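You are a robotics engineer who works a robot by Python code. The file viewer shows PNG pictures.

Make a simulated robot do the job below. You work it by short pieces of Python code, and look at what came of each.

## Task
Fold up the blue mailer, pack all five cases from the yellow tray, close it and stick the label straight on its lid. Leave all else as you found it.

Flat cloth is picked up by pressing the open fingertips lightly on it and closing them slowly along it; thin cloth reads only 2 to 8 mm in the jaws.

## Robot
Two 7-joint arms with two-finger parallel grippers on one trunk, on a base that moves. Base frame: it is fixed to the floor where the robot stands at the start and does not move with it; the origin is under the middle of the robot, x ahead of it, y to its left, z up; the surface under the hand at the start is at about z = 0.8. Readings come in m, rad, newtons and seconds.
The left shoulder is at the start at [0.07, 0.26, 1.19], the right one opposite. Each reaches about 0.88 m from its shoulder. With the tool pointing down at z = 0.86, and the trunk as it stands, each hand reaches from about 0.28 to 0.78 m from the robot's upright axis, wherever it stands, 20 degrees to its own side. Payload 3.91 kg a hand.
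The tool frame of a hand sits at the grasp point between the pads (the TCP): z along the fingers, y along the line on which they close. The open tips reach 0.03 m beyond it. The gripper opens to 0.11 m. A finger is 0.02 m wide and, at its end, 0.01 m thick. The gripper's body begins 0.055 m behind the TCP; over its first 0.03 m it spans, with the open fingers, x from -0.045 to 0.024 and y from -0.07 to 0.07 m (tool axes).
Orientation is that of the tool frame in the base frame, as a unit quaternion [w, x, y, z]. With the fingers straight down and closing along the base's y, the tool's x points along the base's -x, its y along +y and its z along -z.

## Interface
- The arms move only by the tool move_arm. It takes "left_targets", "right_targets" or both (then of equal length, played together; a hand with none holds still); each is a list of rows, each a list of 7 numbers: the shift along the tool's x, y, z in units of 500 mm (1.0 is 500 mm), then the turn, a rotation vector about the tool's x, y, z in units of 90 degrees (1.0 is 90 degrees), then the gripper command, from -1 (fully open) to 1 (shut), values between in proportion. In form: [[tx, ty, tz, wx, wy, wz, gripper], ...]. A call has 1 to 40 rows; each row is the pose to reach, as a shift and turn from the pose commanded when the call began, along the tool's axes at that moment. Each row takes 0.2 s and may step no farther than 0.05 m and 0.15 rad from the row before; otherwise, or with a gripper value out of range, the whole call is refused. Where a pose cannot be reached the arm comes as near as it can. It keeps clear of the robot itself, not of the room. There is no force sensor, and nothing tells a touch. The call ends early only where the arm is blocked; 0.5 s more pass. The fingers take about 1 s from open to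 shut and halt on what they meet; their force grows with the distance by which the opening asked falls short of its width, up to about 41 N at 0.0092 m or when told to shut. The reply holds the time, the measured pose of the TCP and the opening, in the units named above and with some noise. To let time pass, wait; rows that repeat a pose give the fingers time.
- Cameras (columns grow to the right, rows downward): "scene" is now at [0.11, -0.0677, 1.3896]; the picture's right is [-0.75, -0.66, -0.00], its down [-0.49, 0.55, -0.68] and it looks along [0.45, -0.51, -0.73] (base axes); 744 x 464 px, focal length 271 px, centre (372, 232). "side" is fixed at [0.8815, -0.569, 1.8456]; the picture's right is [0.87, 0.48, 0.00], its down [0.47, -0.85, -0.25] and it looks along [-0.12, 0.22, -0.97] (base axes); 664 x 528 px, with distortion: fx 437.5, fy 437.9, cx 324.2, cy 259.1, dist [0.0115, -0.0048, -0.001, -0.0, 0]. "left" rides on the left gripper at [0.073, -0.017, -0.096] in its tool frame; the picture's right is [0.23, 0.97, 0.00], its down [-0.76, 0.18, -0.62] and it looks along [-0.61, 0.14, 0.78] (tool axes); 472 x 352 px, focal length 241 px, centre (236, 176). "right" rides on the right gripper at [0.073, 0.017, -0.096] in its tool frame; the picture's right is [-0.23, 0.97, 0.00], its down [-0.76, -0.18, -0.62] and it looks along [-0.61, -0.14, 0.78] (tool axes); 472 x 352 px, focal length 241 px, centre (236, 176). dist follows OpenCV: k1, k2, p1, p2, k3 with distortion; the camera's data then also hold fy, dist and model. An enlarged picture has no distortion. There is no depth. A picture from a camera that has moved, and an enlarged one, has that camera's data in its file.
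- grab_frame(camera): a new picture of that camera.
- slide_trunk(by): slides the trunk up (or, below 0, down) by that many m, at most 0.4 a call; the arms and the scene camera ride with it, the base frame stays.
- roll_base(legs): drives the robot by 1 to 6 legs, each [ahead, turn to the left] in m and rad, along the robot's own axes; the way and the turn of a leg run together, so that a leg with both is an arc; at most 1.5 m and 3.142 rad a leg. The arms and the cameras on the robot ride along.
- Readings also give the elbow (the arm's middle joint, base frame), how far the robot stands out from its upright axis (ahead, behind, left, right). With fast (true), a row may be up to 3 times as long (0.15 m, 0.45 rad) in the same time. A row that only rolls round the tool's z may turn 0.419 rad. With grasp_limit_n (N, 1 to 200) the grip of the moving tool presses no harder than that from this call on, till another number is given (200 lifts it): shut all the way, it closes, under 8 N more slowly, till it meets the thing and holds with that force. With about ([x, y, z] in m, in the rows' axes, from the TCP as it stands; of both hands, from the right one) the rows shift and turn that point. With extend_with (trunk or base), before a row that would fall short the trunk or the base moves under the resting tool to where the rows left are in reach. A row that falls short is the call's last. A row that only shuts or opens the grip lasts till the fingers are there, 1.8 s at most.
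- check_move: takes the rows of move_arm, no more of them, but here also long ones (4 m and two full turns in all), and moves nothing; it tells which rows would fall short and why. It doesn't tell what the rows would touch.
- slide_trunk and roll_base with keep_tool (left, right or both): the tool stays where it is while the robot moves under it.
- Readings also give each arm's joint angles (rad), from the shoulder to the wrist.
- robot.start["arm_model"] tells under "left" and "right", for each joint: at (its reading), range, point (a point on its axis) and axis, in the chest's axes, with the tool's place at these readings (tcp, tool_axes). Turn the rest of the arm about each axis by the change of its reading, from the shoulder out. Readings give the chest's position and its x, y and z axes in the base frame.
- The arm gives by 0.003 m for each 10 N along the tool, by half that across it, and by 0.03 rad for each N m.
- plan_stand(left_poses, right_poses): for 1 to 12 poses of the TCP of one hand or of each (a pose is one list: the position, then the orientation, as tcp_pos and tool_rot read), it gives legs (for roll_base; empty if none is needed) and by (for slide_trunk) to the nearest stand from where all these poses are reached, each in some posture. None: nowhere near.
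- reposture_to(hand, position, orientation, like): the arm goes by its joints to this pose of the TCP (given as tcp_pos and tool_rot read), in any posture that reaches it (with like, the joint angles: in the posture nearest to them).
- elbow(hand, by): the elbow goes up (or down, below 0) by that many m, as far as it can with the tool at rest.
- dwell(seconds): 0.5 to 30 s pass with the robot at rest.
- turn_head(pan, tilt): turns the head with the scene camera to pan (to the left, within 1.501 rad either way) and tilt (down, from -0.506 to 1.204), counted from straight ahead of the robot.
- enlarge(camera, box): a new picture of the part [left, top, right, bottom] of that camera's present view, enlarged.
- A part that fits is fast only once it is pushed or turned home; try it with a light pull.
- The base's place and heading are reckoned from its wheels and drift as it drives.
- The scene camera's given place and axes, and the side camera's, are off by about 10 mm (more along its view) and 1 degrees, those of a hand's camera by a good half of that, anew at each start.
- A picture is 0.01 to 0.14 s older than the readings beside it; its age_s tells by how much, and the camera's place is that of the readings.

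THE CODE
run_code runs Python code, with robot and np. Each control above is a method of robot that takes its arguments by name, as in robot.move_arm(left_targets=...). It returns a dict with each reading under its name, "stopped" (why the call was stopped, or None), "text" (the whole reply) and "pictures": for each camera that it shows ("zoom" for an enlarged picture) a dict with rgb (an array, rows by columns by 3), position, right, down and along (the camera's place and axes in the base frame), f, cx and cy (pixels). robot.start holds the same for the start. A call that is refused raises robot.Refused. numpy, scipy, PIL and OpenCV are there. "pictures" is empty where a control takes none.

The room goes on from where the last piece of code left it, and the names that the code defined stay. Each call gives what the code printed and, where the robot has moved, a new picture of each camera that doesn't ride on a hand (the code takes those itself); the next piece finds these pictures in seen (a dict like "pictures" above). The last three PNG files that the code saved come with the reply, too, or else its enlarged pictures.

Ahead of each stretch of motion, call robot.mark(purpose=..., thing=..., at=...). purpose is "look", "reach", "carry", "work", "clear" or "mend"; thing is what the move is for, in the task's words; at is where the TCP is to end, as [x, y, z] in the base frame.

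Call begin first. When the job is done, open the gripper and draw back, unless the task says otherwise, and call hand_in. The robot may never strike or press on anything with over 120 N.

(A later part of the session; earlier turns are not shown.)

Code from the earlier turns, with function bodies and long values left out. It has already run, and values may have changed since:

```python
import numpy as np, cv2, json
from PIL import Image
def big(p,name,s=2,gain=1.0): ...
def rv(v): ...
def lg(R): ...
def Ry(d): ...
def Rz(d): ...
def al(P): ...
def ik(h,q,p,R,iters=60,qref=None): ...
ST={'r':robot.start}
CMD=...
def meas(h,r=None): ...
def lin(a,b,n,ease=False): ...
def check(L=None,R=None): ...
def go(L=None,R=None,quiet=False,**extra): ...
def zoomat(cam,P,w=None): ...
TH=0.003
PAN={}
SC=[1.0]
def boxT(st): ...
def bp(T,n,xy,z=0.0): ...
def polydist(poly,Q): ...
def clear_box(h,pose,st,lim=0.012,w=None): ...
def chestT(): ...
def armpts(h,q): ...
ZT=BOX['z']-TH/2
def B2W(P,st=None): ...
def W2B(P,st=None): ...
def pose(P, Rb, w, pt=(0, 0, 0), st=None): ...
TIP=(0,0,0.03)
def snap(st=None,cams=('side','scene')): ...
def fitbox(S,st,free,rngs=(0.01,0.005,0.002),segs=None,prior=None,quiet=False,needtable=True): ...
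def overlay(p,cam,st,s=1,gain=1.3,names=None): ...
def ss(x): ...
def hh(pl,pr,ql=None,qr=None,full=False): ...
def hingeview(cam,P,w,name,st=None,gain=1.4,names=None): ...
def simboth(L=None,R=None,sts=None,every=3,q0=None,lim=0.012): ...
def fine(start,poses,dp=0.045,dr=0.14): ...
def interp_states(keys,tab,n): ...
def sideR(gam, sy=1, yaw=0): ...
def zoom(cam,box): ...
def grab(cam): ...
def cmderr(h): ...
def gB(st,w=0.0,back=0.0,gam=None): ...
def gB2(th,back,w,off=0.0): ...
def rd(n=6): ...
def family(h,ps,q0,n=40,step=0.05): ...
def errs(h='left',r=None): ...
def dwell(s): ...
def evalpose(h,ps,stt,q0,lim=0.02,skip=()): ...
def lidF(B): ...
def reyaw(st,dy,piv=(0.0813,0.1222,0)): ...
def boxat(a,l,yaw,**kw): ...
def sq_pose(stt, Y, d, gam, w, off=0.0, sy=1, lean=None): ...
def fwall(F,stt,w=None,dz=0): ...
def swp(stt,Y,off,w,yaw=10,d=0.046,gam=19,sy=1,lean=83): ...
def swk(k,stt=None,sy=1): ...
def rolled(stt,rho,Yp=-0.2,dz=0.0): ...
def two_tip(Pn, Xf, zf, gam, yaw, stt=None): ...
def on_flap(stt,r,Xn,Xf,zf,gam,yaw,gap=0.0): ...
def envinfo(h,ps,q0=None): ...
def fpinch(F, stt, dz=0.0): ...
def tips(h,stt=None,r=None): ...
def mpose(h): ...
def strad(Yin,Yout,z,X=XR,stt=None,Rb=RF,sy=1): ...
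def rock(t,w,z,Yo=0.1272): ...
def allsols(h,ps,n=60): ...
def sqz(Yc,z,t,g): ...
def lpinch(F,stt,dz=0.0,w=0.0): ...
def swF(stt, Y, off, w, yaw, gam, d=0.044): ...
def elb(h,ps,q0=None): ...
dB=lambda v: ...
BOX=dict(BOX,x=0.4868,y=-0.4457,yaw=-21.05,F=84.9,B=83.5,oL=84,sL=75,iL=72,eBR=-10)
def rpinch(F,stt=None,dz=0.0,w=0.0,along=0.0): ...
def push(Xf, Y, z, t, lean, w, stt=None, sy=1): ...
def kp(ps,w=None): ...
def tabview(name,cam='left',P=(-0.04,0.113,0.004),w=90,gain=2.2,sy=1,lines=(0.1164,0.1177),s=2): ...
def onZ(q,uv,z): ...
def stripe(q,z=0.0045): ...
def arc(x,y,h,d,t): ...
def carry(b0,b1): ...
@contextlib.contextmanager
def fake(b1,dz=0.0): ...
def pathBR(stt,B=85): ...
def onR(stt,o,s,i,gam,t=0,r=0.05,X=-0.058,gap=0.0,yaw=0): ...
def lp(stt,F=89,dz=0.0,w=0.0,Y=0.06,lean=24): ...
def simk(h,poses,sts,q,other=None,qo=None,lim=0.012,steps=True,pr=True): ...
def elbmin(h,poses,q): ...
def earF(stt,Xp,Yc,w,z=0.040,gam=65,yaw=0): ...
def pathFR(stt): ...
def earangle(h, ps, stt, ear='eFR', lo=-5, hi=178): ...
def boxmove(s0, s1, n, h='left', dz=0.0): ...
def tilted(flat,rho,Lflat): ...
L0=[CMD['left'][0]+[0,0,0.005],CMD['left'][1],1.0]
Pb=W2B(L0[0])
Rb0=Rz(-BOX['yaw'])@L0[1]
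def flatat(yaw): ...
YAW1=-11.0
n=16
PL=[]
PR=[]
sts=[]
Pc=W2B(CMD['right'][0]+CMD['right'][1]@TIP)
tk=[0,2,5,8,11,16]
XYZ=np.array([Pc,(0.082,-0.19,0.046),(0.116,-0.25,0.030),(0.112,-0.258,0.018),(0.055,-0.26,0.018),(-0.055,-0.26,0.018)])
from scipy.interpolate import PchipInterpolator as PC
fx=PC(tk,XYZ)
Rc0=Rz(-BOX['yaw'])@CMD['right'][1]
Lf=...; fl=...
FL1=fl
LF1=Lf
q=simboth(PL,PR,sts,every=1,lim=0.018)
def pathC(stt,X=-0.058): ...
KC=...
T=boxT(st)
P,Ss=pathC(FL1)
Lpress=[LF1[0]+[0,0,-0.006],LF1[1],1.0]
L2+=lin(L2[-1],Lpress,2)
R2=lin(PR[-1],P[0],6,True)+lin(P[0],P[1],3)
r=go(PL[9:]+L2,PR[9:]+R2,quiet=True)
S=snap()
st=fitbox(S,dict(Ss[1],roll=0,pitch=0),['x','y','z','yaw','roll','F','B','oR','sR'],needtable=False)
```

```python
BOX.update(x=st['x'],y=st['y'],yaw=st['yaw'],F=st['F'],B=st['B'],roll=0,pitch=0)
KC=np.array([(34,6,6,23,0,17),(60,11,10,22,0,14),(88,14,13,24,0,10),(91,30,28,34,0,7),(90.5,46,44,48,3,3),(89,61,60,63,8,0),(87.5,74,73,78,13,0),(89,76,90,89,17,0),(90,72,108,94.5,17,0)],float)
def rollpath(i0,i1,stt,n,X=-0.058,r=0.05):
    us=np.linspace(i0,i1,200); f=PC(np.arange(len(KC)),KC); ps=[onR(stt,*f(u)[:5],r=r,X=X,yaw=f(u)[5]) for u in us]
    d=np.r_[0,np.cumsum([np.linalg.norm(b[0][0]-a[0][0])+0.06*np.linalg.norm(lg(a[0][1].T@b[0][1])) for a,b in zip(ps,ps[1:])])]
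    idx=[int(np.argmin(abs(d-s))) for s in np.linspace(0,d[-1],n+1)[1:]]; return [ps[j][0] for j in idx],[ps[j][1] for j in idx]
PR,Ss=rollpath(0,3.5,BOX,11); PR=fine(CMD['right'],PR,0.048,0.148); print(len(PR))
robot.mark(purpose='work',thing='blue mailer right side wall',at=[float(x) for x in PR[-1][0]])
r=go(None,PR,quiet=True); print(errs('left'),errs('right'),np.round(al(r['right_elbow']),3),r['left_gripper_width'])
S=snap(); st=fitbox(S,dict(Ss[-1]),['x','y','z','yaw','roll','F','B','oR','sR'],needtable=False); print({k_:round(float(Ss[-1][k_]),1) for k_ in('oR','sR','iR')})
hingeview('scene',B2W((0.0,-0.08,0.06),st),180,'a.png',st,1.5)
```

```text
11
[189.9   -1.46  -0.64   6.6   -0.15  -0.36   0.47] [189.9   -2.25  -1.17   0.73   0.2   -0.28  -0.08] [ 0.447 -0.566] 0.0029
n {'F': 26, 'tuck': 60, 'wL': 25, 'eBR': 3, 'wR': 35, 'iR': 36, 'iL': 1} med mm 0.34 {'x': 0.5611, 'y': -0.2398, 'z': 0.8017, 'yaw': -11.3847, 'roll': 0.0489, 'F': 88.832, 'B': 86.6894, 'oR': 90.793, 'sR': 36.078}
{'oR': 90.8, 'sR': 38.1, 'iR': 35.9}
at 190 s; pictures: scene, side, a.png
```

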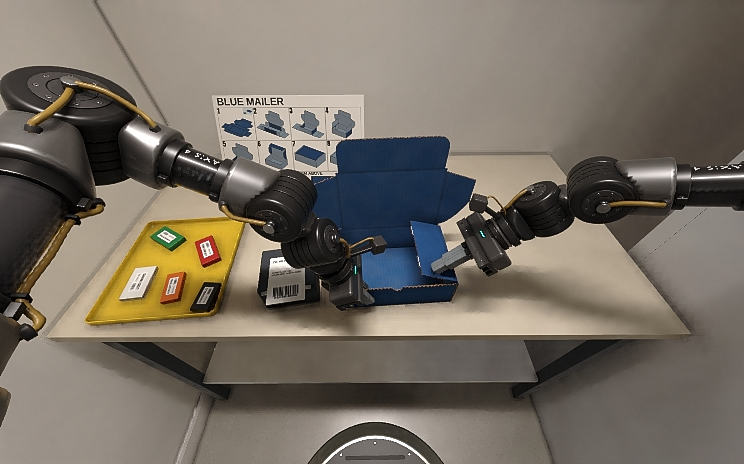

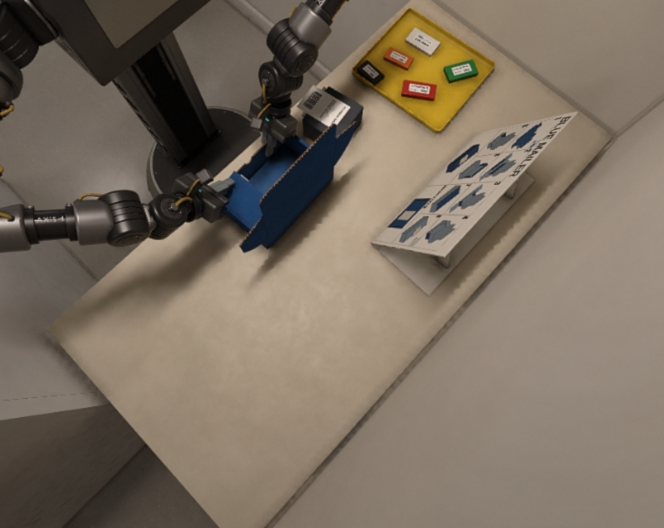

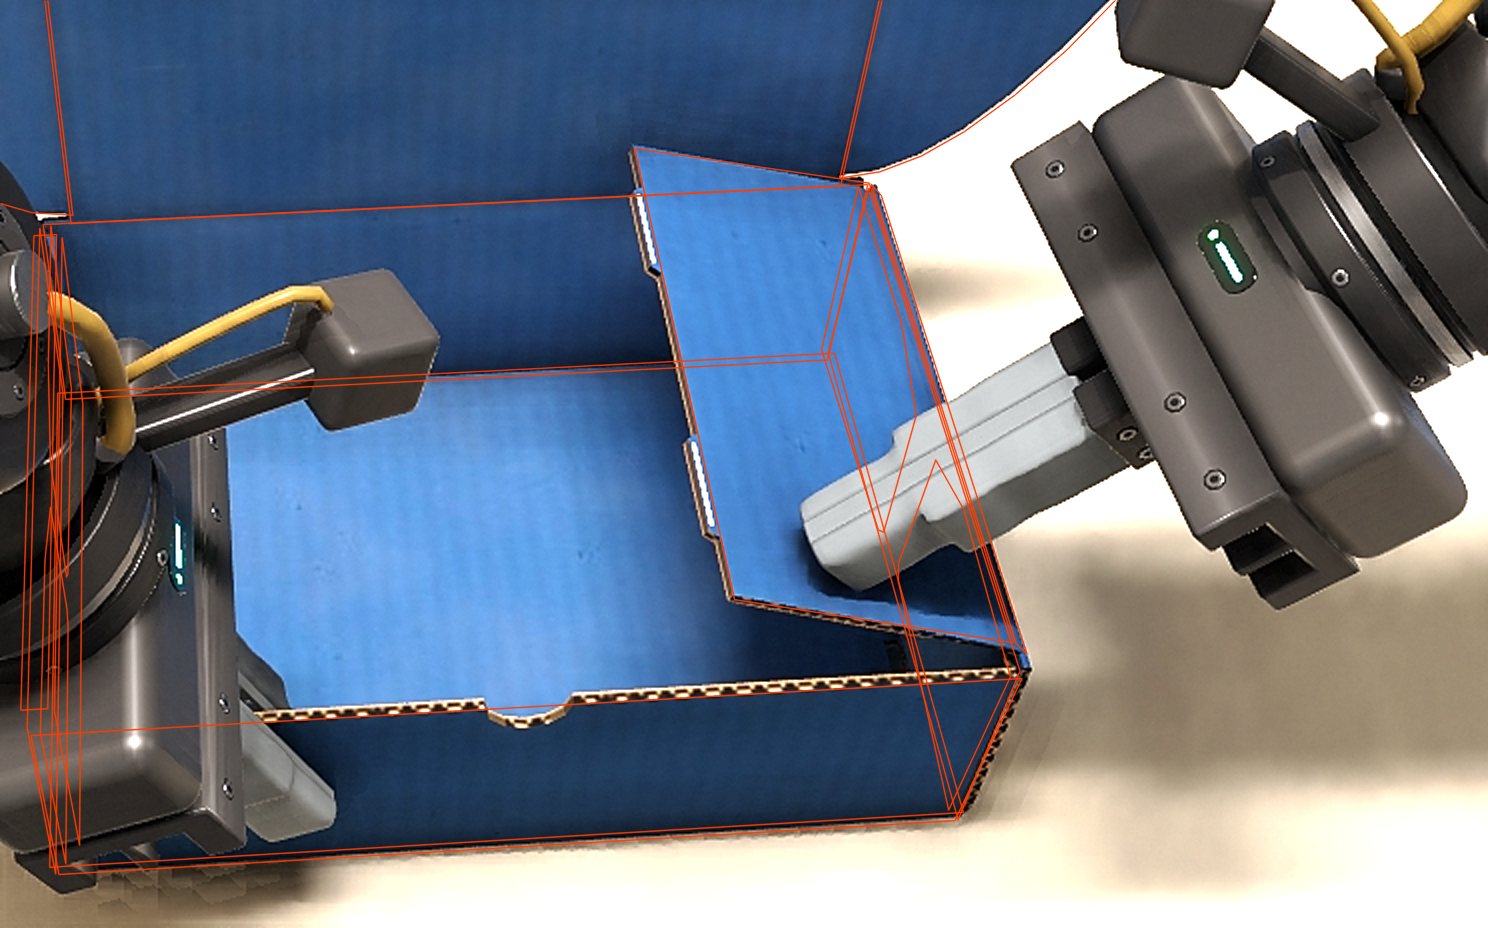

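```python
BOX.update(x=st['x'],y=st['y'],yaw=st['yaw'],F=st['F'],B=st['B'])
PR,Ss=rollpath(3.5,7,BOX,10); PR=fine(CMD['right'],PR,0.048,0.148); print(len(PR))
simboth(None,PR,Ss,every=2,lim=0.01)
robot.mark(purpose='work',thing='blue mailer right inner wall',at=[float(x) for x in PR[-1][0]])
r=go(None,PR,quiet=True); print(errs('left'),errs('right'),np.round(al(r['right_elbow']),3),r['left_gripper_width'])
S=snap(); st=fitbox(S,dict(Ss[-1]),['x','y','yaw','F','B','oR'],needtable=False)
BOX.update(x=st['x'],y=st['y'],yaw=st['yaw'],F=st['F'],B=st['B'])
def kpR(ps,w=0.0):
    f=lambda q: np.round(W2B(ps[0]+ps[1]@np.array(q)),4)
    return dict(tip=f((-0.01,0,0.03)),low=f((0.01,0.01,0.03))[2],rail=f((-0.016,0.057,-0.055)))
p,R=meas('right'); print(kpR([p,R,1]),kpR(CMD['right']))
q=tabview('a.png','right',P=(-0.04,-0.108,0.004),sy=-1,lines=(0.1164,0.1177,0.110),w=120); big(grab('right'),'c.png',2,1.5)
```

```text
10
0  hh 0.104  r q[ 1.7  0.8 -2.1  2.  -0.5  0.3 -2. ] {'f+:iR': 0.0, 'f-:iR': 0.4}
2  hh 0.083  r q[ 1.7  0.7 -2.1  2.  -0.6  0.3 -1.9] {'f+:iR': 0.0, 'f-:iR': 0.8}
4  hh 0.056  r q[ 1.8  0.6 -2.1  1.9 -0.7  0.3 -1.8] {'f+:iR': -0.0, 'f-:iR': 1.2}
6  hh 0.032  r q[ 1.8  0.4 -2.2  1.9 -0.8  0.3 -1.7] {'f+:iR': 0.0, 'f-:iR': 1.3}
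8  hh 0.026  r q[ 1.8  0.3 -2.2  1.8 -0.9  0.4 -1.7] {'f+:iR': -0.0, 'f-:iR': 1.1}
9  hh 0.029  r q[ 1.8  0.2 -2.3  1.7 -0.9  0.4 -1.7] {'f+:iR': -0.0, 'f-:iR': 0.8}
[192.4   -1.56  -0.66   6.6   -0.15  -0.36   0.47] [192.4   -1.24   1.42   1.18   0.48  -0.1   -0.19] [ 0.535 -0.374] 0.0026
n {'F': 20, 'tuck': 54, 'wL': 25, 'wR': 18, 'iR': 1} med mm 0.30 {'x': 0.5606, 'y': -0.2405, 'yaw': -11.4979, 'F': 89.1468, 'B': 86.6063, 'oR': 82.3606}
{'tip': array([-0.0588, -0.1036,  0.0371]), 'low': np.float64(0.0347), 'rail': array([ 0.0204, -0.1117,  0.1017])} {'tip': array([-0.0576, -0.1053,  0.036 ]), 'low': np.float64(0.0334), 'rail': array([ 0.0218, -0.1126,  0.1005])}
at 192 s; pictures: scene, side, a.png, c.png
```

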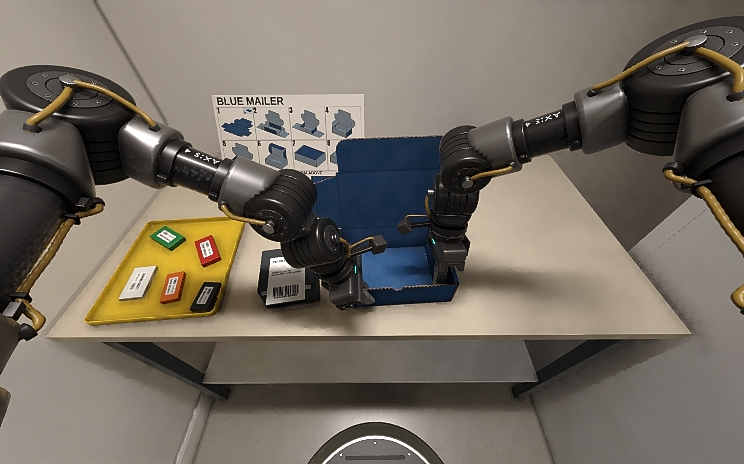

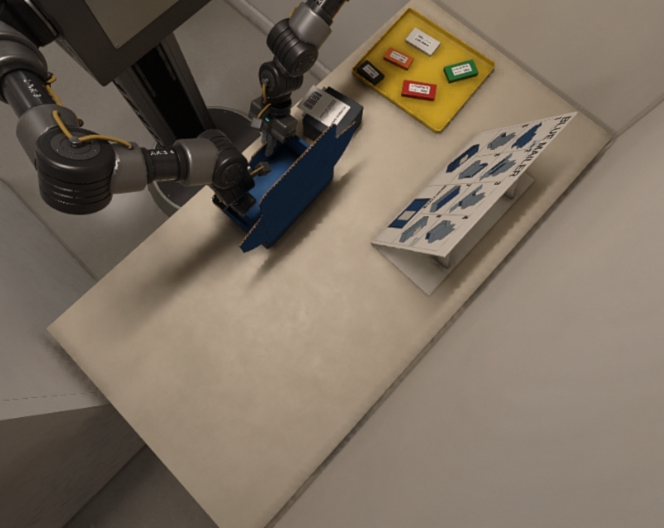

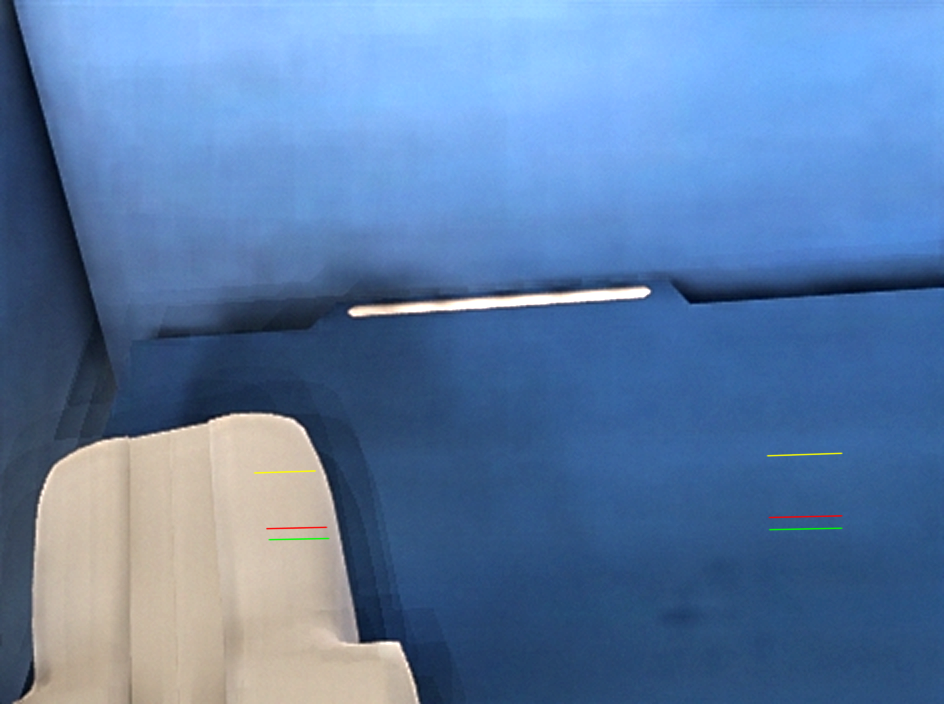

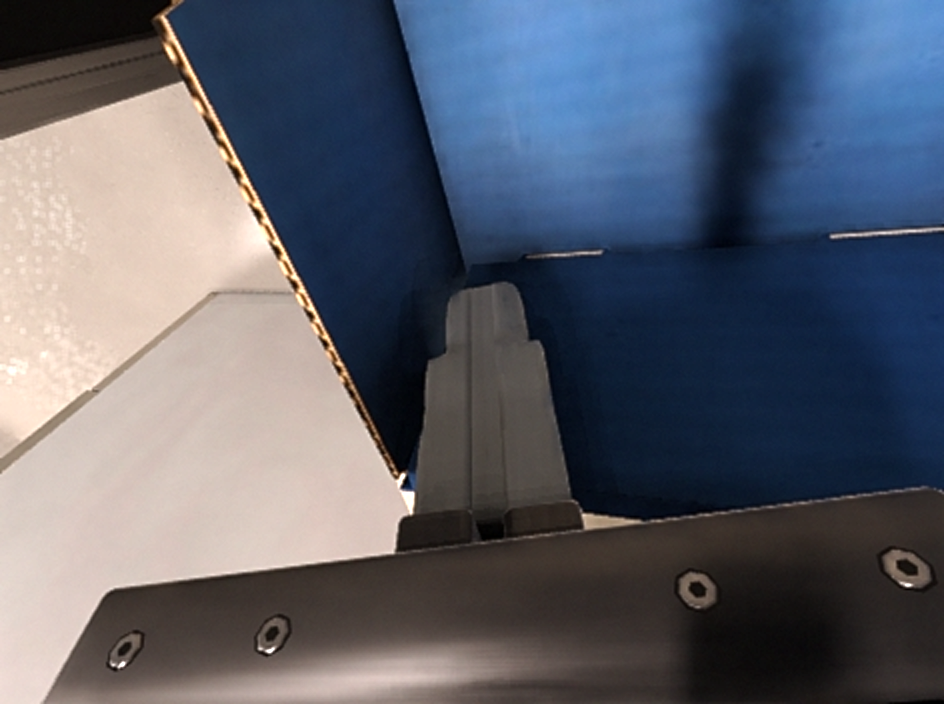

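```python
BOX0=dict(BOX)
def pushR(X,Y,z,t,lean,stt=None): return pose((X,-Y,z),Ry(t)@sideR(90+lean,-1),0.0,(-0.01,0,0.03),stt or BOX0)
k1=pushR(-0.059,0.112,0.027,17,4.0); k2=pushR(-0.059,0.1255,0.029,17,4.5); print(kpR(k1),kpR(k2))
robot.mark(purpose='work',thing='blue mailer right inner wall',at=[float(x) for x in k2[0]])
r=go(None,lin(CMD['right'],k1,2)+lin(k1,k2,4),quiet=True); print(errs('left'),errs('right'),r['left_gripper_width'])
S=snap(); st=fitbox(S,dict(BOX,oR=90,sR=72,iR=108),['x','y','yaw','F','B'],needtable=False)
BOX.update(x=st['x'],y=st['y'],yaw=st['yaw'],F=st['F'],B=st['B'],oR=90,sR=90,iR=90)
p,R=meas('right'); print(kpR([p,R,1]))
q=tabview('a.png','right',P=(-0.04,-0.113,0.004),sy=-1,lines=(0.1164,0.1177,0.110),w=90)
```

```text
{'tip': array([-0.059, -0.112,  0.027]), 'low': np.float64(0.0227), 'rail': array([ 0.0204, -0.1121,  0.0918])} {'tip': array([-0.059 , -0.1255,  0.029 ]), 'low': np.float64(0.0246), 'rail': array([ 0.0204, -0.1248,  0.0938])}
[193.9   -1.28  -8.05   6.    -0.66  -0.36  -0.04] [193.9   -1.7   12.83   4.47   2.65  -0.16   0.11] 0.0026
n {'F': 25, 'tuck': 54, 'wL': 25, 'eFR': 1, 'wR': 19, 'iL': 1} med mm 0.32 {'x': 0.5578, 'y': -0.249, 'yaw': -12.2316, 'F': 89.0655, 'B': 86.6176}
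{'tip': array([-0.0582, -0.1032,  0.0329]), 'low': np.float64(0.0294), 'rail': array([ 0.0211, -0.1044,  0.0979])}
at 194 s; pictures: scene, side, a.png
```

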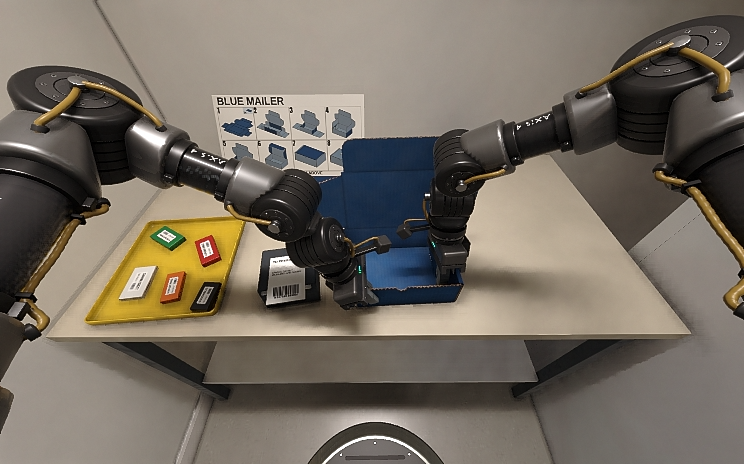

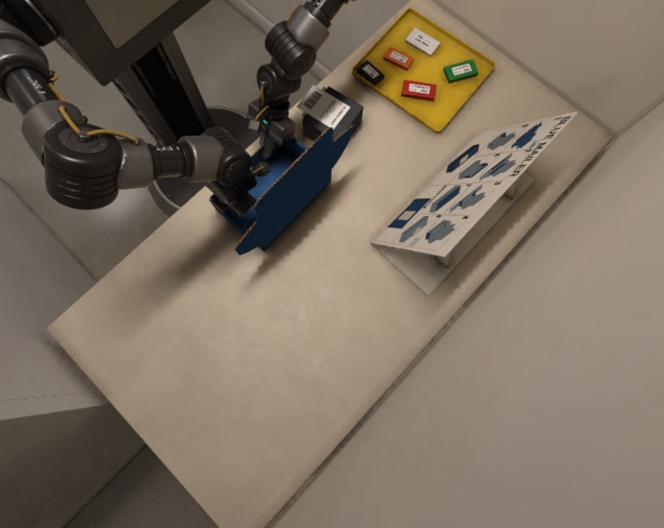

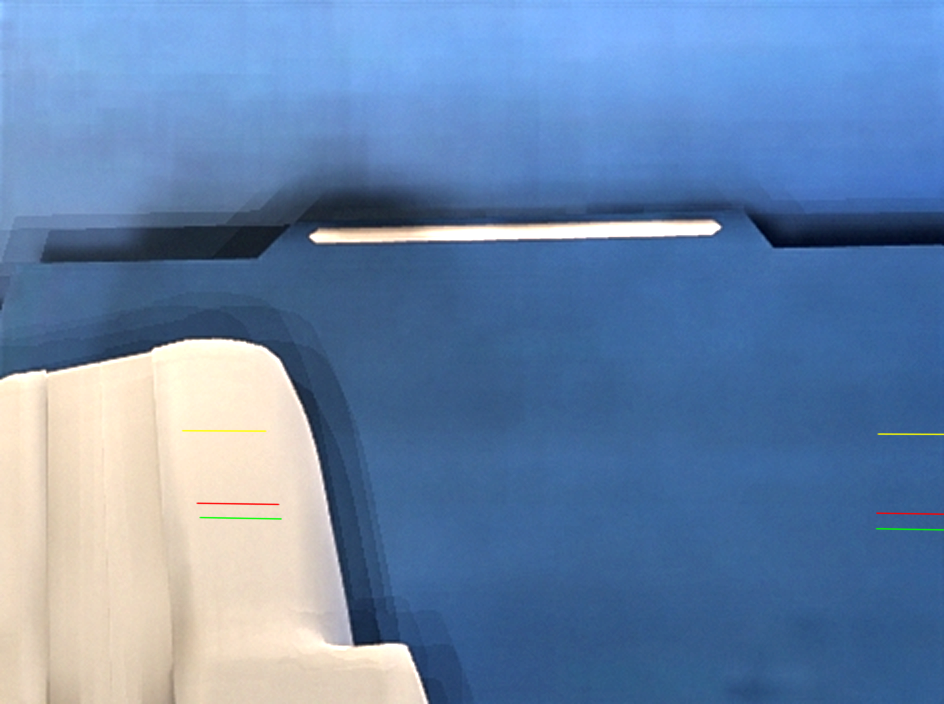

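```python
z=zoomat('scene',B2W((-0.06,-0.12,0.05)),70); Image.fromarray(overlay(z,'scene',BOX,2,2.0,['base','F'])).save('a.png')
z=zoomat('side',B2W((0.0,-0.12,0.05)),100); Image.fromarray(overlay(z,'side',BOX,2,2.2,['base','oR'])).save('b.png')
big(grab('right'),'c.png',2,1.8)
```

```text
at 194 s; pictures: a.png, b.png, c.png
```

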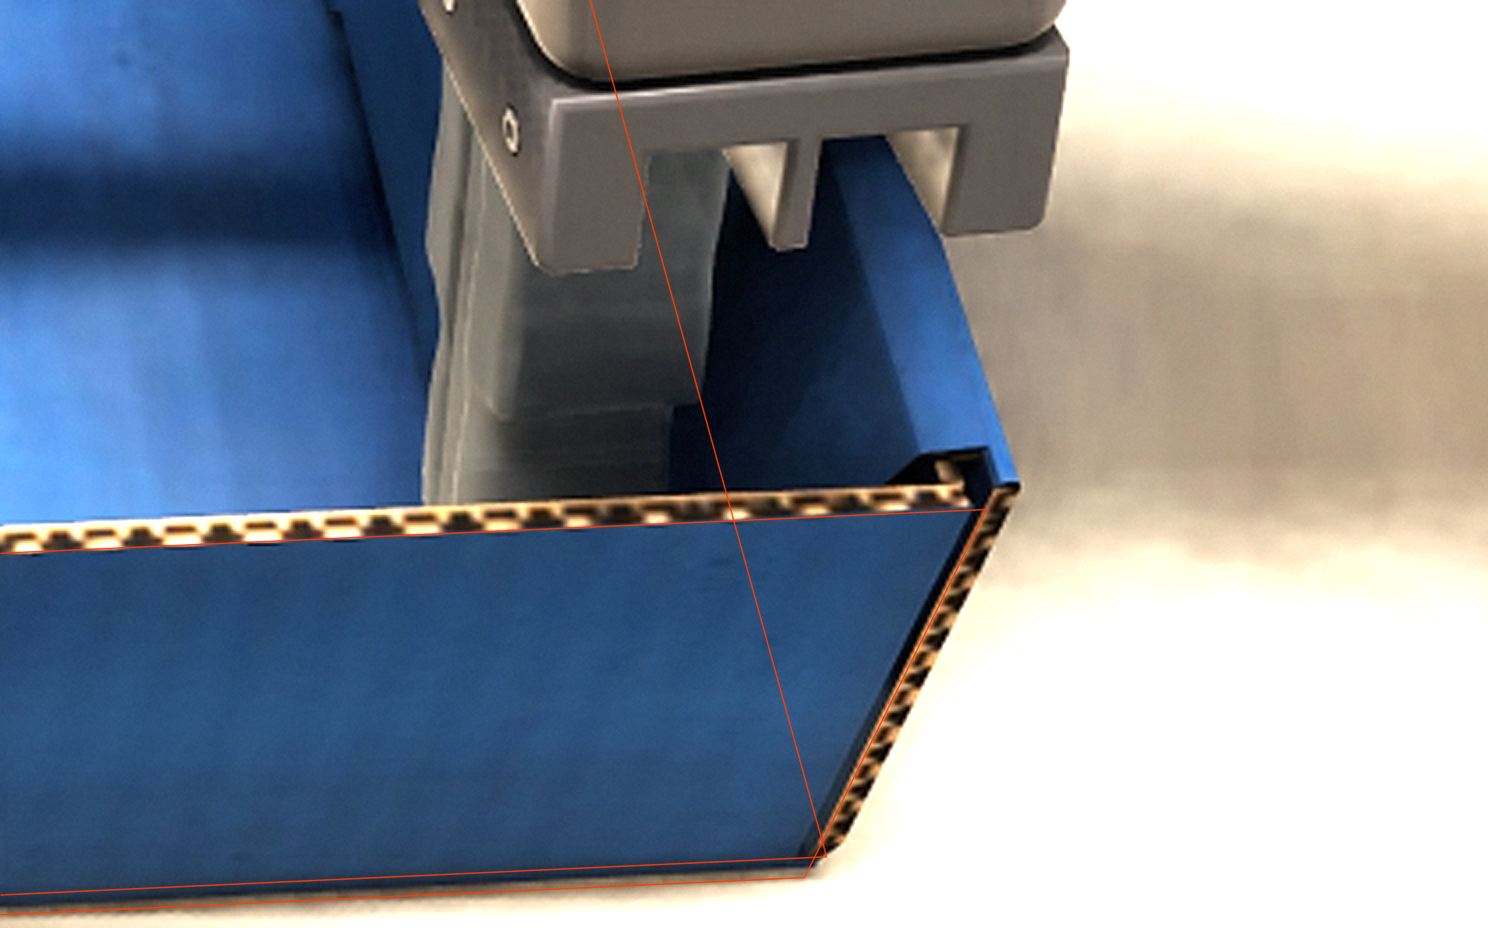

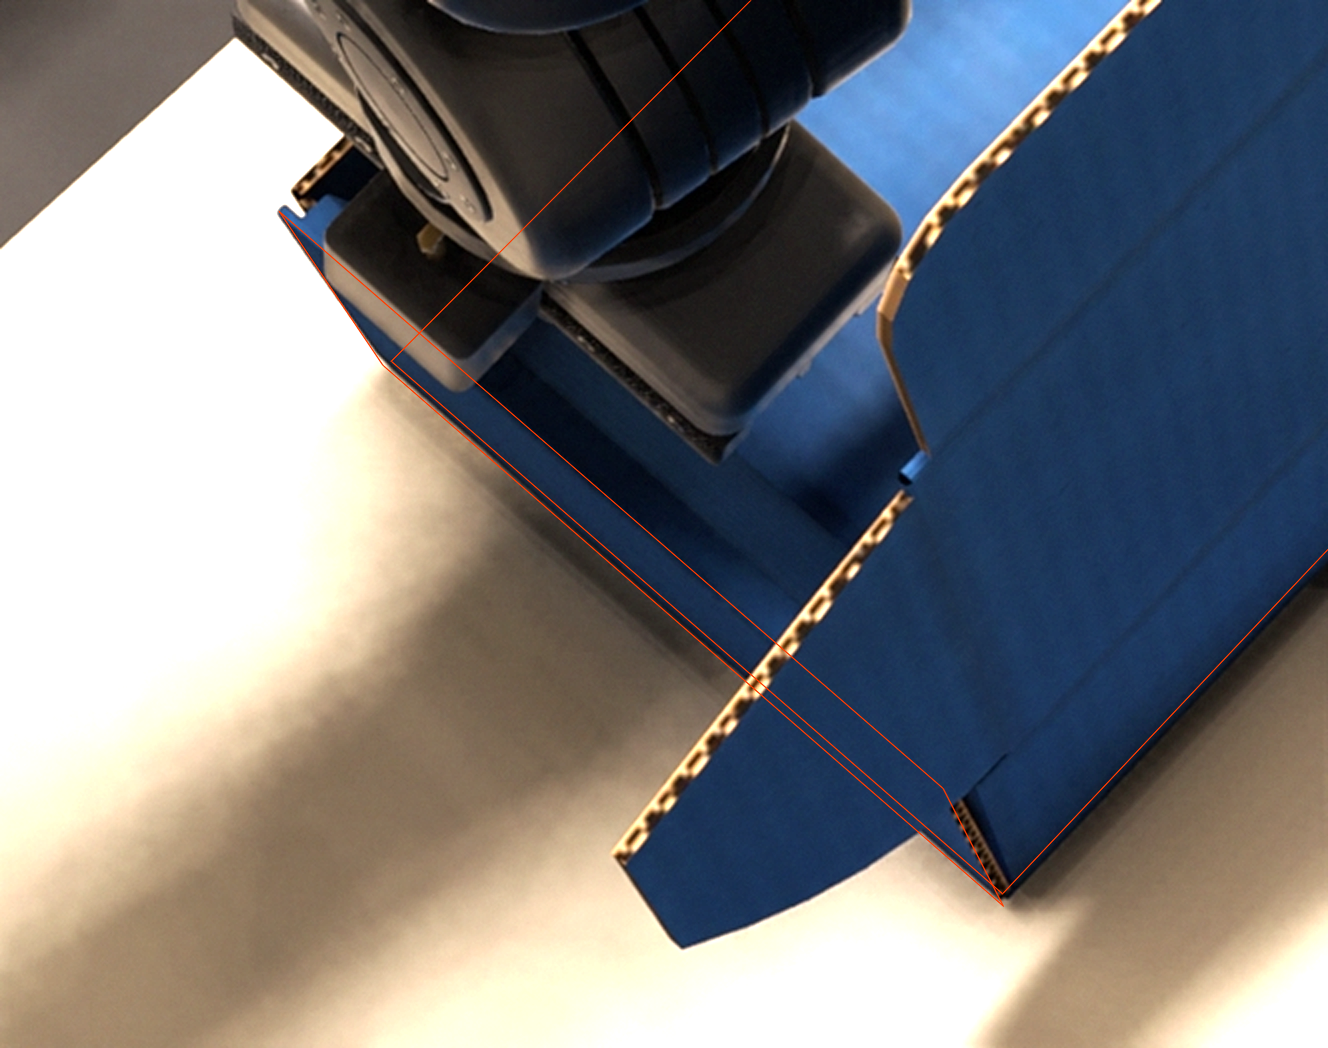

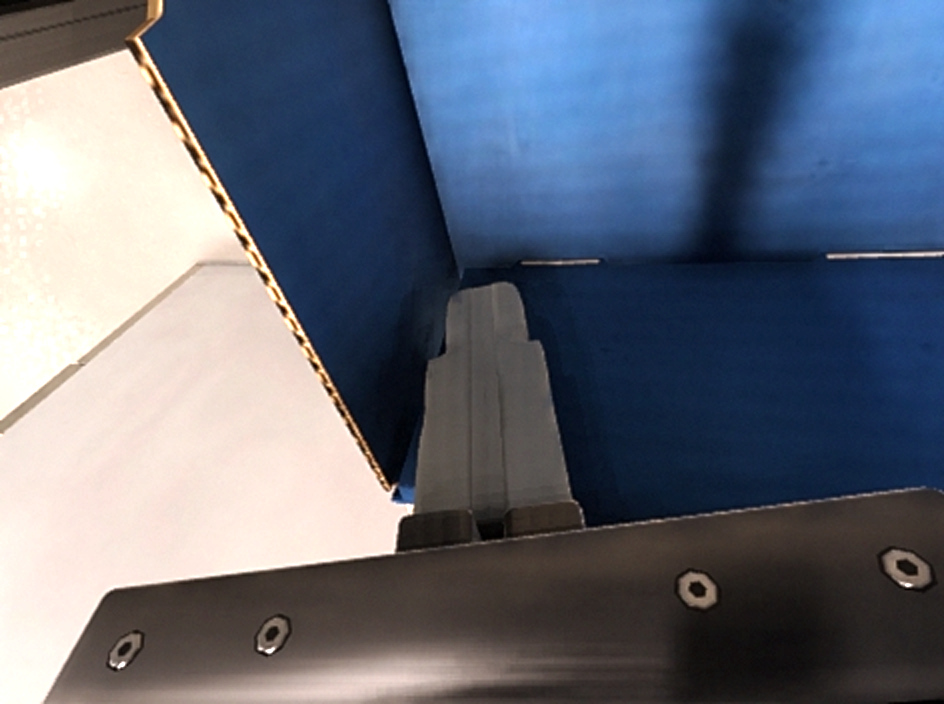

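```python
ks=[pushR(-0.060,0.111,0.030,16,4.5),pushR(-0.060,0.099,0.027,13,4.5),pushR(-0.061,0.094,0.018,9,5),pushR(-0.061,0.095,0.011,6,5.5)]
k2=pushR(-0.061,0.108,0.012,6,6); k3=pushR(-0.061,0.124,0.014,6,6); print(kpR(k3),hh(CMD['left'],ks[2]),hh(CMD['left'],ks[3]))
robot.mark(purpose='mend',thing='blue mailer right inner wall',at=[float(x) for x in k3[0]])
r=go(None,ks+lin(ks[-1],k2,2)+lin(k2,k3,4),quiet=True); print(errs('left'),errs('right'),r['left_gripper_width'])
S=snap(); st=fitbox(S,dict(BOX,oR=90,sR=72,iR=108),['x','y','yaw','F','B'],needtable=False)
BOX.update(x=st['x'],y=st['y'],yaw=st['yaw'],F=st['F'],B=st['B'],oR=90,sR=90,iR=90)
p,R=meas('right'); print(kpR([p,R,1]))
q=tabview('a.png','right',P=(-0.03,-0.11,0.004),sy=-1,lines=(0.1164,0.1177,0.110),w=100)
```

```text
{'tip': array([-0.0584, -0.1158,  0.014 ]), 'low': np.float64(0.0109), 'rail': array([ 0.0071, -0.1121,  0.0927])} (np.float64(0.007), 'cam', 'cam') (np.float64(0.011), 'cam', 'cam')
[196.4   -2.11  -3.26   5.4   -0.42  -0.29  -0.22] [196.4   -2.1    2.62   1.48   1.16   0.07   0.22] 0.0026
n {'F': 19, 'tuck': 57, 'wL': 27, 'eBR': 3, 'wR': 18, 'iL': 2} med mm 0.31 {'x': 0.5578, 'y': -0.2459, 'yaw': -12.2666, 'F': 89.1108, 'B': 86.5678}
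{'tip': array([-0.0598, -0.1157,  0.0152]), 'low': np.float64(0.0125), 'rail': array([ 0.0058, -0.1132,  0.0939])}
at 196 s; pictures: scene, side, a.png
```

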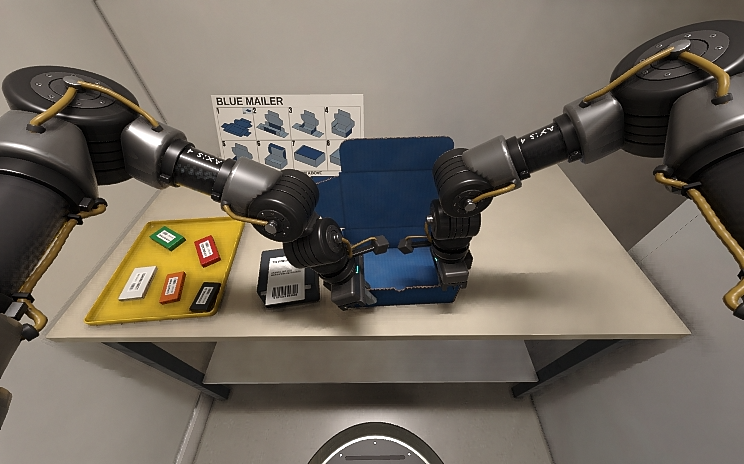

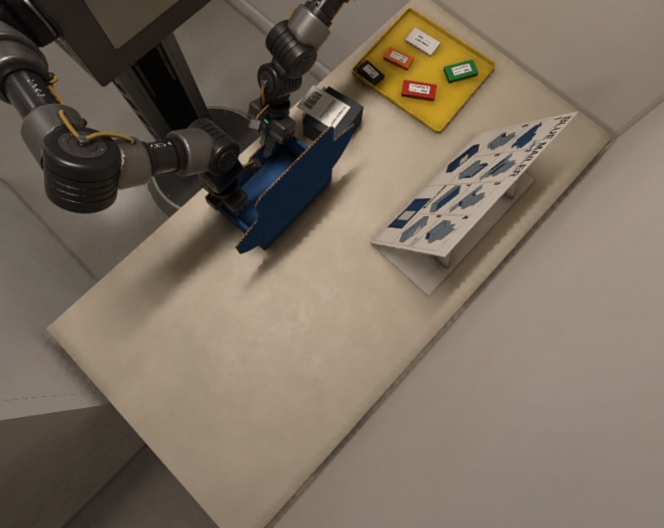

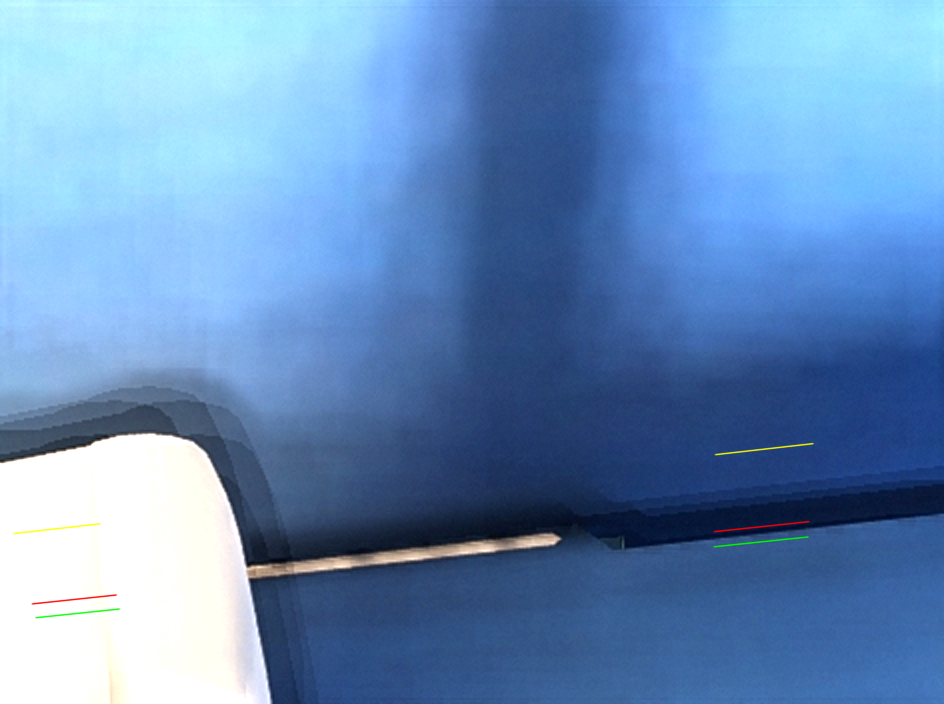

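```python
k4=pushR(-0.061,0.1305,0.0135,6.5,6)
robot.mark(purpose='work',thing='blue mailer right inner wall',at=[float(x) for x in k4[0]])
r=go(None,lin(CMD['right'],k4,2),quiet=True); print(errs('left'),errs('right'),r['left_gripper_width'])
S=snap(); st=fitbox(S,dict(BOX,oR=90,sR=72,iR=108),['x','y','yaw','F','B'],needtable=False)
BOX.update(x=st['x'],y=st['y'],yaw=st['yaw'],F=st['F'],B=st['B'],oR=90,sR=90,iR=90)
p,R=meas('right'); print(kpR([p,R,1]))
q=tabview('a.png','right',P=(-0.03,-0.115,0.004),sy=-1,lines=(0.1164,0.1177,0.110),w=80); print(W2B(q['position']))
q=tabview('b.png','right',P=(0.035,-0.115,0.004),sy=-1,lines=(0.1164,0.1177,0.110),w=80)
```

```text
[197.4   -2.08  -2.94   5.4   -0.59  -0.15  -0.25] [197.4   -2.08   7.45   0.31   1.7   -0.12   0.16] 0.0026
n {'F': 20, 'tuck': 59, 'wL': 25, 'eBR': 3, 'wR': 17, 'iR': 2, 'iL': 1} med mm 0.30 {'x': 0.5578, 'y': -0.2453, 'yaw': -12.2791, 'F': 89.24, 'B': 86.5354}
{'tip': array([-0.0594, -0.1177,  0.0134]), 'low': np.float64(0.0108), 'rail': array([ 0.0066, -0.116 ,  0.0918])}
[-0.0364 -0.0187  0.1212]
at 197 s; pictures: scene, side, a.png, b.png
```

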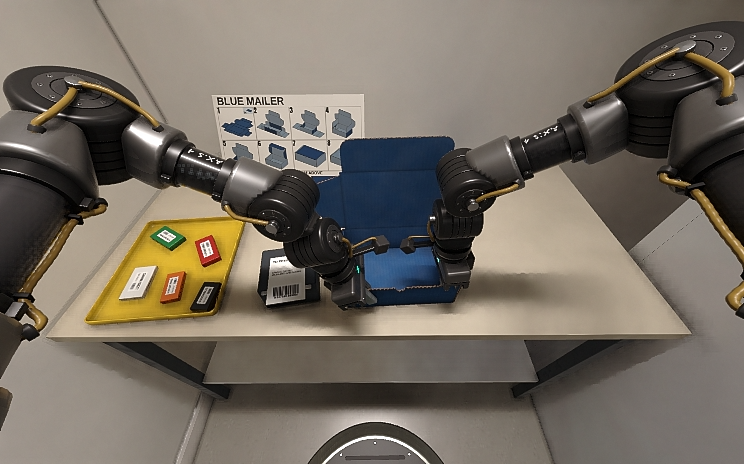

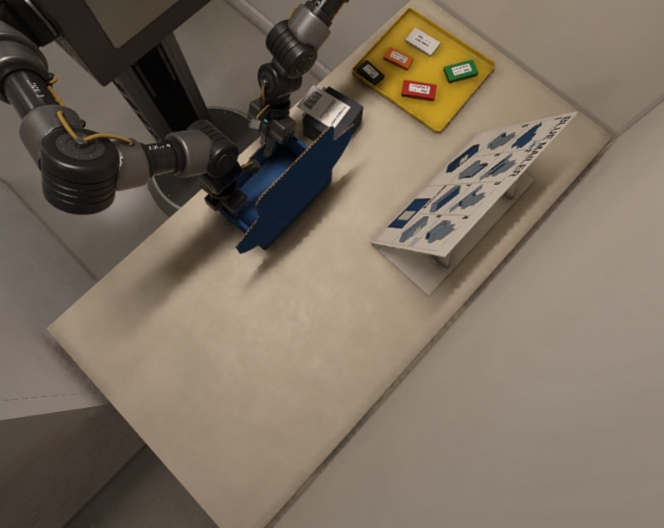

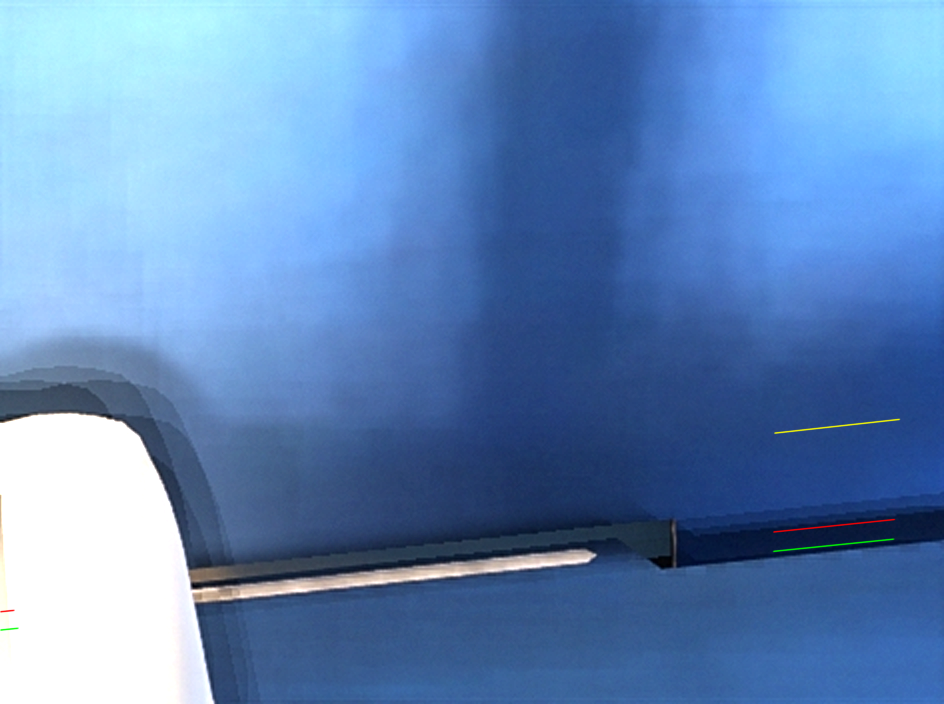

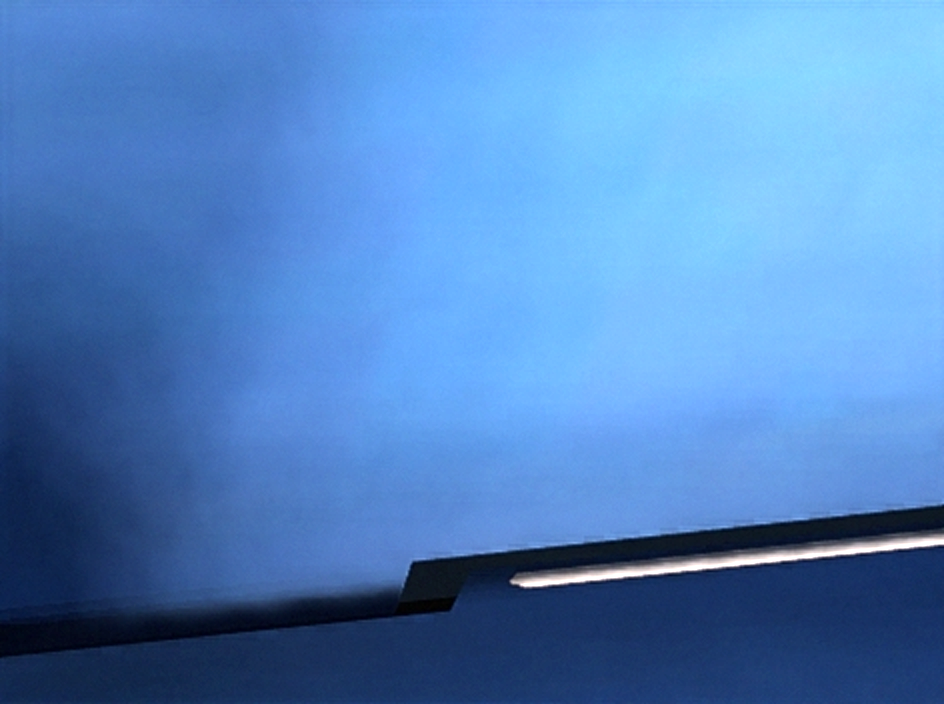

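```python
def armclear(h,ps,stt,q0=None,names=('lid','tuck','wL','wR','B')):
    c,Rc=chestT(); q,e=ik(h,np.array(ST['r'][h+'_joint angles']) if q0 is None else q0,Rc.T@(ps[0]-c),Rc.T@ps[1],200); A=armpts(h,q)[0]; T=boxT(stt); out={}
    for n in names:
        L=(A-T[n][1])@T[n][0]; d2=polydist(PAN[n]['poly']*SC[0],L[:,:2]); dz=np.abs(L[:,2])-TH/2; out[n]=round(float(np.where(d2<0,dz,np.hypot(d2,np.maximum(dz,0))).min())*1e3)
    return out
for t in(17,19,20.5):
    k=pushR(-0.062,0.1225,0.012,t,5); print(t,kpR(k),armclear('right',k,BOX),clear_box('right',k,BOX,0.03))
print(W2B(armpts('right',np.array(ST['r']['right_joint angles']))[1][4]))
```

```text
17 {'tip': array([-0.0586, -0.118 ,  0.012 ]), 'low': np.float64(0.0074), 'rail': array([ 0.0208, -0.1155,  0.0768])} {'lid': 47, 'tuck': 34, 'wL': 158, 'wR': 56, 'B': 170} {'f+:base': 4.4, 'f+:F': 20.7, 'f+:eFR': 4.0, 'f+:oR': 6.0, 'f+:sR': 3.8, 'f+:iR': -0.6, 'f+:table': 7.4, 'f-:base': 7.3, 'f-:F': 11.2, 'f-:eFR': 3.4, 'f-:oR': 5.8, 'f-:sR': 4.5, 'f-:iR': -0.8, 'f-:table': 10.3, 'body:F': 24.0, 'body:eBR': 5.4, 'body:eFR': 17.8, 'body:oR': 0.4, 'body:sR': -0.9, 'body:iR': -1.4}
19 {'tip': array([-0.0586, -0.118 ,  0.012 ]), 'low': np.float64(0.0071), 'rail': array([ 0.023 , -0.1154,  0.074 ])} {'lid': 40, 'tuck': 27, 'wL': 153, 'wR': 50, 'B': 165} {'f+:base': 4.1, 'f+:F': 20.7, 'f+:eFR': 4.0, 'f+:oR': 6.0, 'f+:sR': 3.8, 'f+:iR': -0.6, 'f+:table': 7.1, 'f-:base': 7.4, 'f-:F': 11.3, 'f-:eFR': 3.4, 'f-:oR': 5.8, 'f-:sR': 4.1, 'f-:iR': -0.8, 'f-:table': 10.4, 'body:F': 25.4, 'body:lid': 25.2, 'body:tuck': 28.8, 'body:eBR': 1.9, 'body:eFR': 17.5, 'body:wR': 29.7, 'body:oR': 0.4, 'body:sR': -1.3, 'body:iR': -1.5}
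20.5 {'tip': array([-0.0586, -0.118 ,  0.012 ]), 'low': np.float64(0.0069), 'rail': array([ 0.0246, -0.1154,  0.0718])} {'lid': 35, 'tuck': 23, 'wL': 149, 'wR': 46, 'B': 161} {'f+:base': 3.9, 'f+:F': 20.6, 'f+:eBR': 28.3, 'f+:eFR': 4.0, 'f+:oR': 6.0, 'f+:sR': 3.8, 'f+:iR': -0.6, 'f+:table': 6.9, 'f-:base': 7.4, 'f-:F': 11.3, 'f-:eFR': 3.4, 'f-:oR': 5.8, 'f-:sR': 3.9, 'f-:iR': -0.8, 'f-:table': 10.4, 'body:F': 26.6, 'body:lid': 19.6, 'body:tuck': 24.0, 'body:eBR': -1.1, 'body:eFR': 17.5, 'body:wR': 24.3, 'body:oR': 0.3, 'body:sR': -1.2, 'body:iR': -1.5}
[-0.0384 -0.0834  0.3086]
at 197 s; pictures: none, as the robot has not moved
```

```python
k5=pushR(-0.061,0.1235,0.0115,15,5.5); k6=pushR(-0.062,0.1225,0.006,20.5,5.2)
robot.mark(purpose='work',thing='blue mailer right wall top',at=[float(x) for x in k6[0]])
r=go(None,lin(CMD['right'],k5,2)+lin(k5,k6,3),quiet=True); print(errs('left'),errs('right'),r['left_gripper_width'])
S=snap(); st=fitbox(S,dict(BOX),['x','y','yaw','F','B'],needtable=False)
BOX.update(x=st['x'],y=st['y'],yaw=st['yaw'],F=st['F'],B=st['B'])
p,R=meas('right'); print(kpR([p,R,1]))
q=tabview('a.png','right',P=(-0.03,-0.115,0.004),sy=-1,lines=(0.1164,0.1177,0.110),w=80); print(W2B(q['position']))
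```

```text
[198.9   -0.53  -3.02   5.9   -0.52  -0.66   0.44] [198.9   -2.34   1.18   7.08  -0.13  -3.54  -0.17] 0.0027
n {'F': 20, 'tuck': 58, 'wL': 28, 'eFR': 1, 'wR': 16, 'iR': 1, 'eBL': 1, 'iL': 1} med mm 0.38 {'x': 0.5598, 'y': -0.2441, 'yaw': -11.5431, 'F': 88.7128, 'B': 86.5831}
{'tip': array([-0.0625, -0.1176,  0.0125]), 'low': np.float64(0.0078), 'rail': array([ 0.0169, -0.1159,  0.0774])}
[-0.0183 -0.0172  0.112 ]
at 199 s; pictures: scene, side, a.png
```

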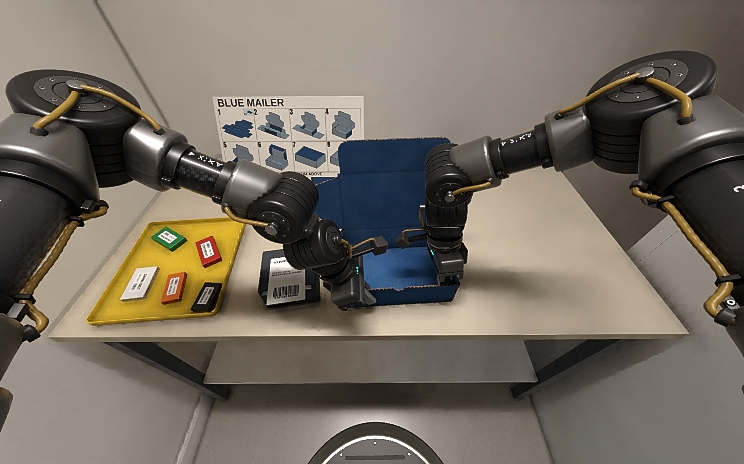

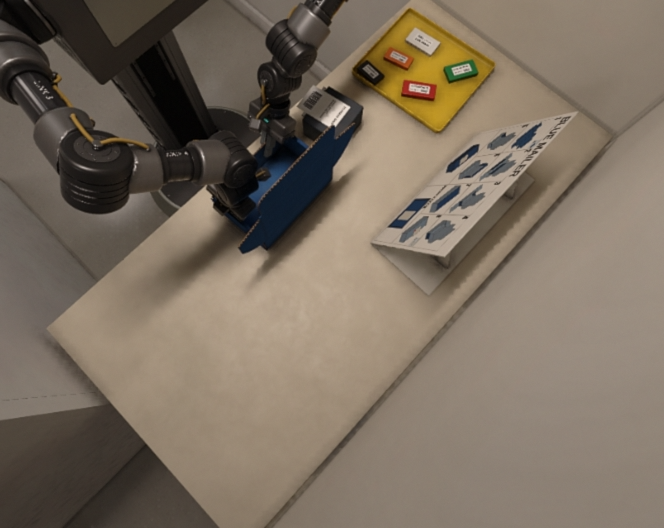

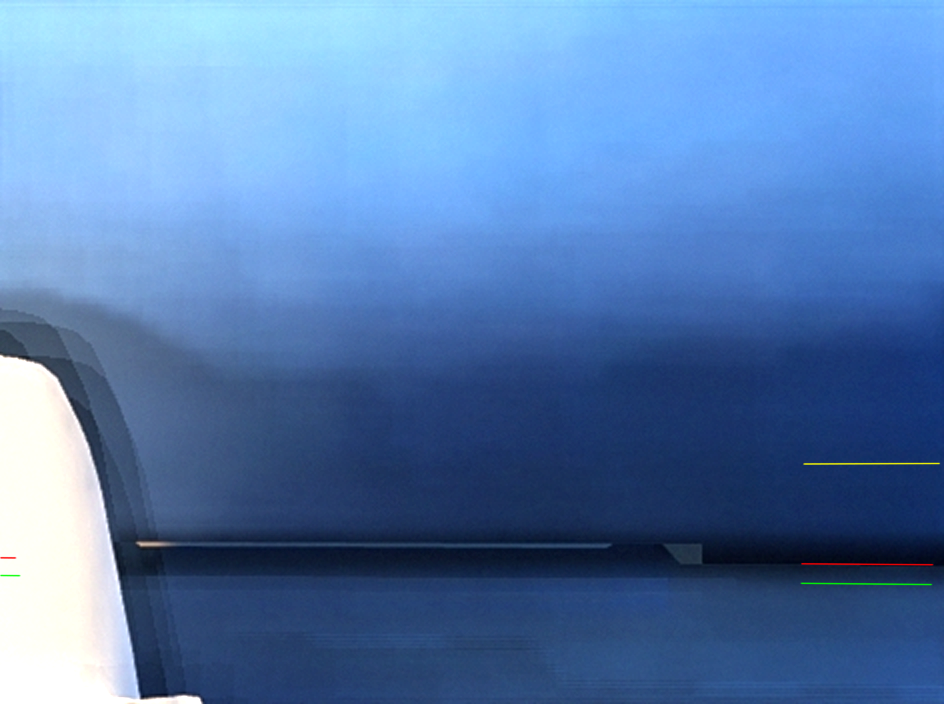

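```python
k1=pushR(-0.062,0.1135,0.009,19.5,0.5); k2=pushR(-0.060,0.108,0.032,14,-2)
robot.mark(purpose='clear',thing='blue mailer right wall',at=[float(x) for x in k2[0]])
r=go(None,lin(CMD['right'],k1,2)+lin(k1,k2,3),quiet=True); print(errs('left'),errs('right'),r['left_gripper_width'])
S=snap(); st=fitbox(S,dict(BOX),['x','y','yaw','F','B'],needtable=False)
BOX.update(x=st['x'],y=st['y'],yaw=st['yaw'],F=st['F'],B=st['B'],eFR=90,eBR=90)
q=tabview('a.png','right',P=(-0.0,-0.115,0.004),sy=-1,lines=(0.1164,0.1177,0.110),w=200); print(W2B(q['position']))
z=zoom('scene',[205,90,370,200]); big(z,'b.png',2,1.1)
```

```text
[200.4   -0.75  -0.09   5.2   -0.2   -0.64   0.37] [200.4   -0.92   0.06  -0.01   0.47  -0.13   0.16] 0.0027
n {'F': 22, 'tuck': 58, 'wL': 25, 'eFR': 1, 'wR': 14, 'iR': 2, 'eBL': 1, 'iL': 1} med mm 0.32 {'x': 0.5609, 'y': -0.2406, 'yaw': -11.4585, 'F': 89.0214, 'B': 86.5418}
[-0.0201 -0.0226  0.146 ]
at 200 s; pictures: scene, side, a.png, b.png
```

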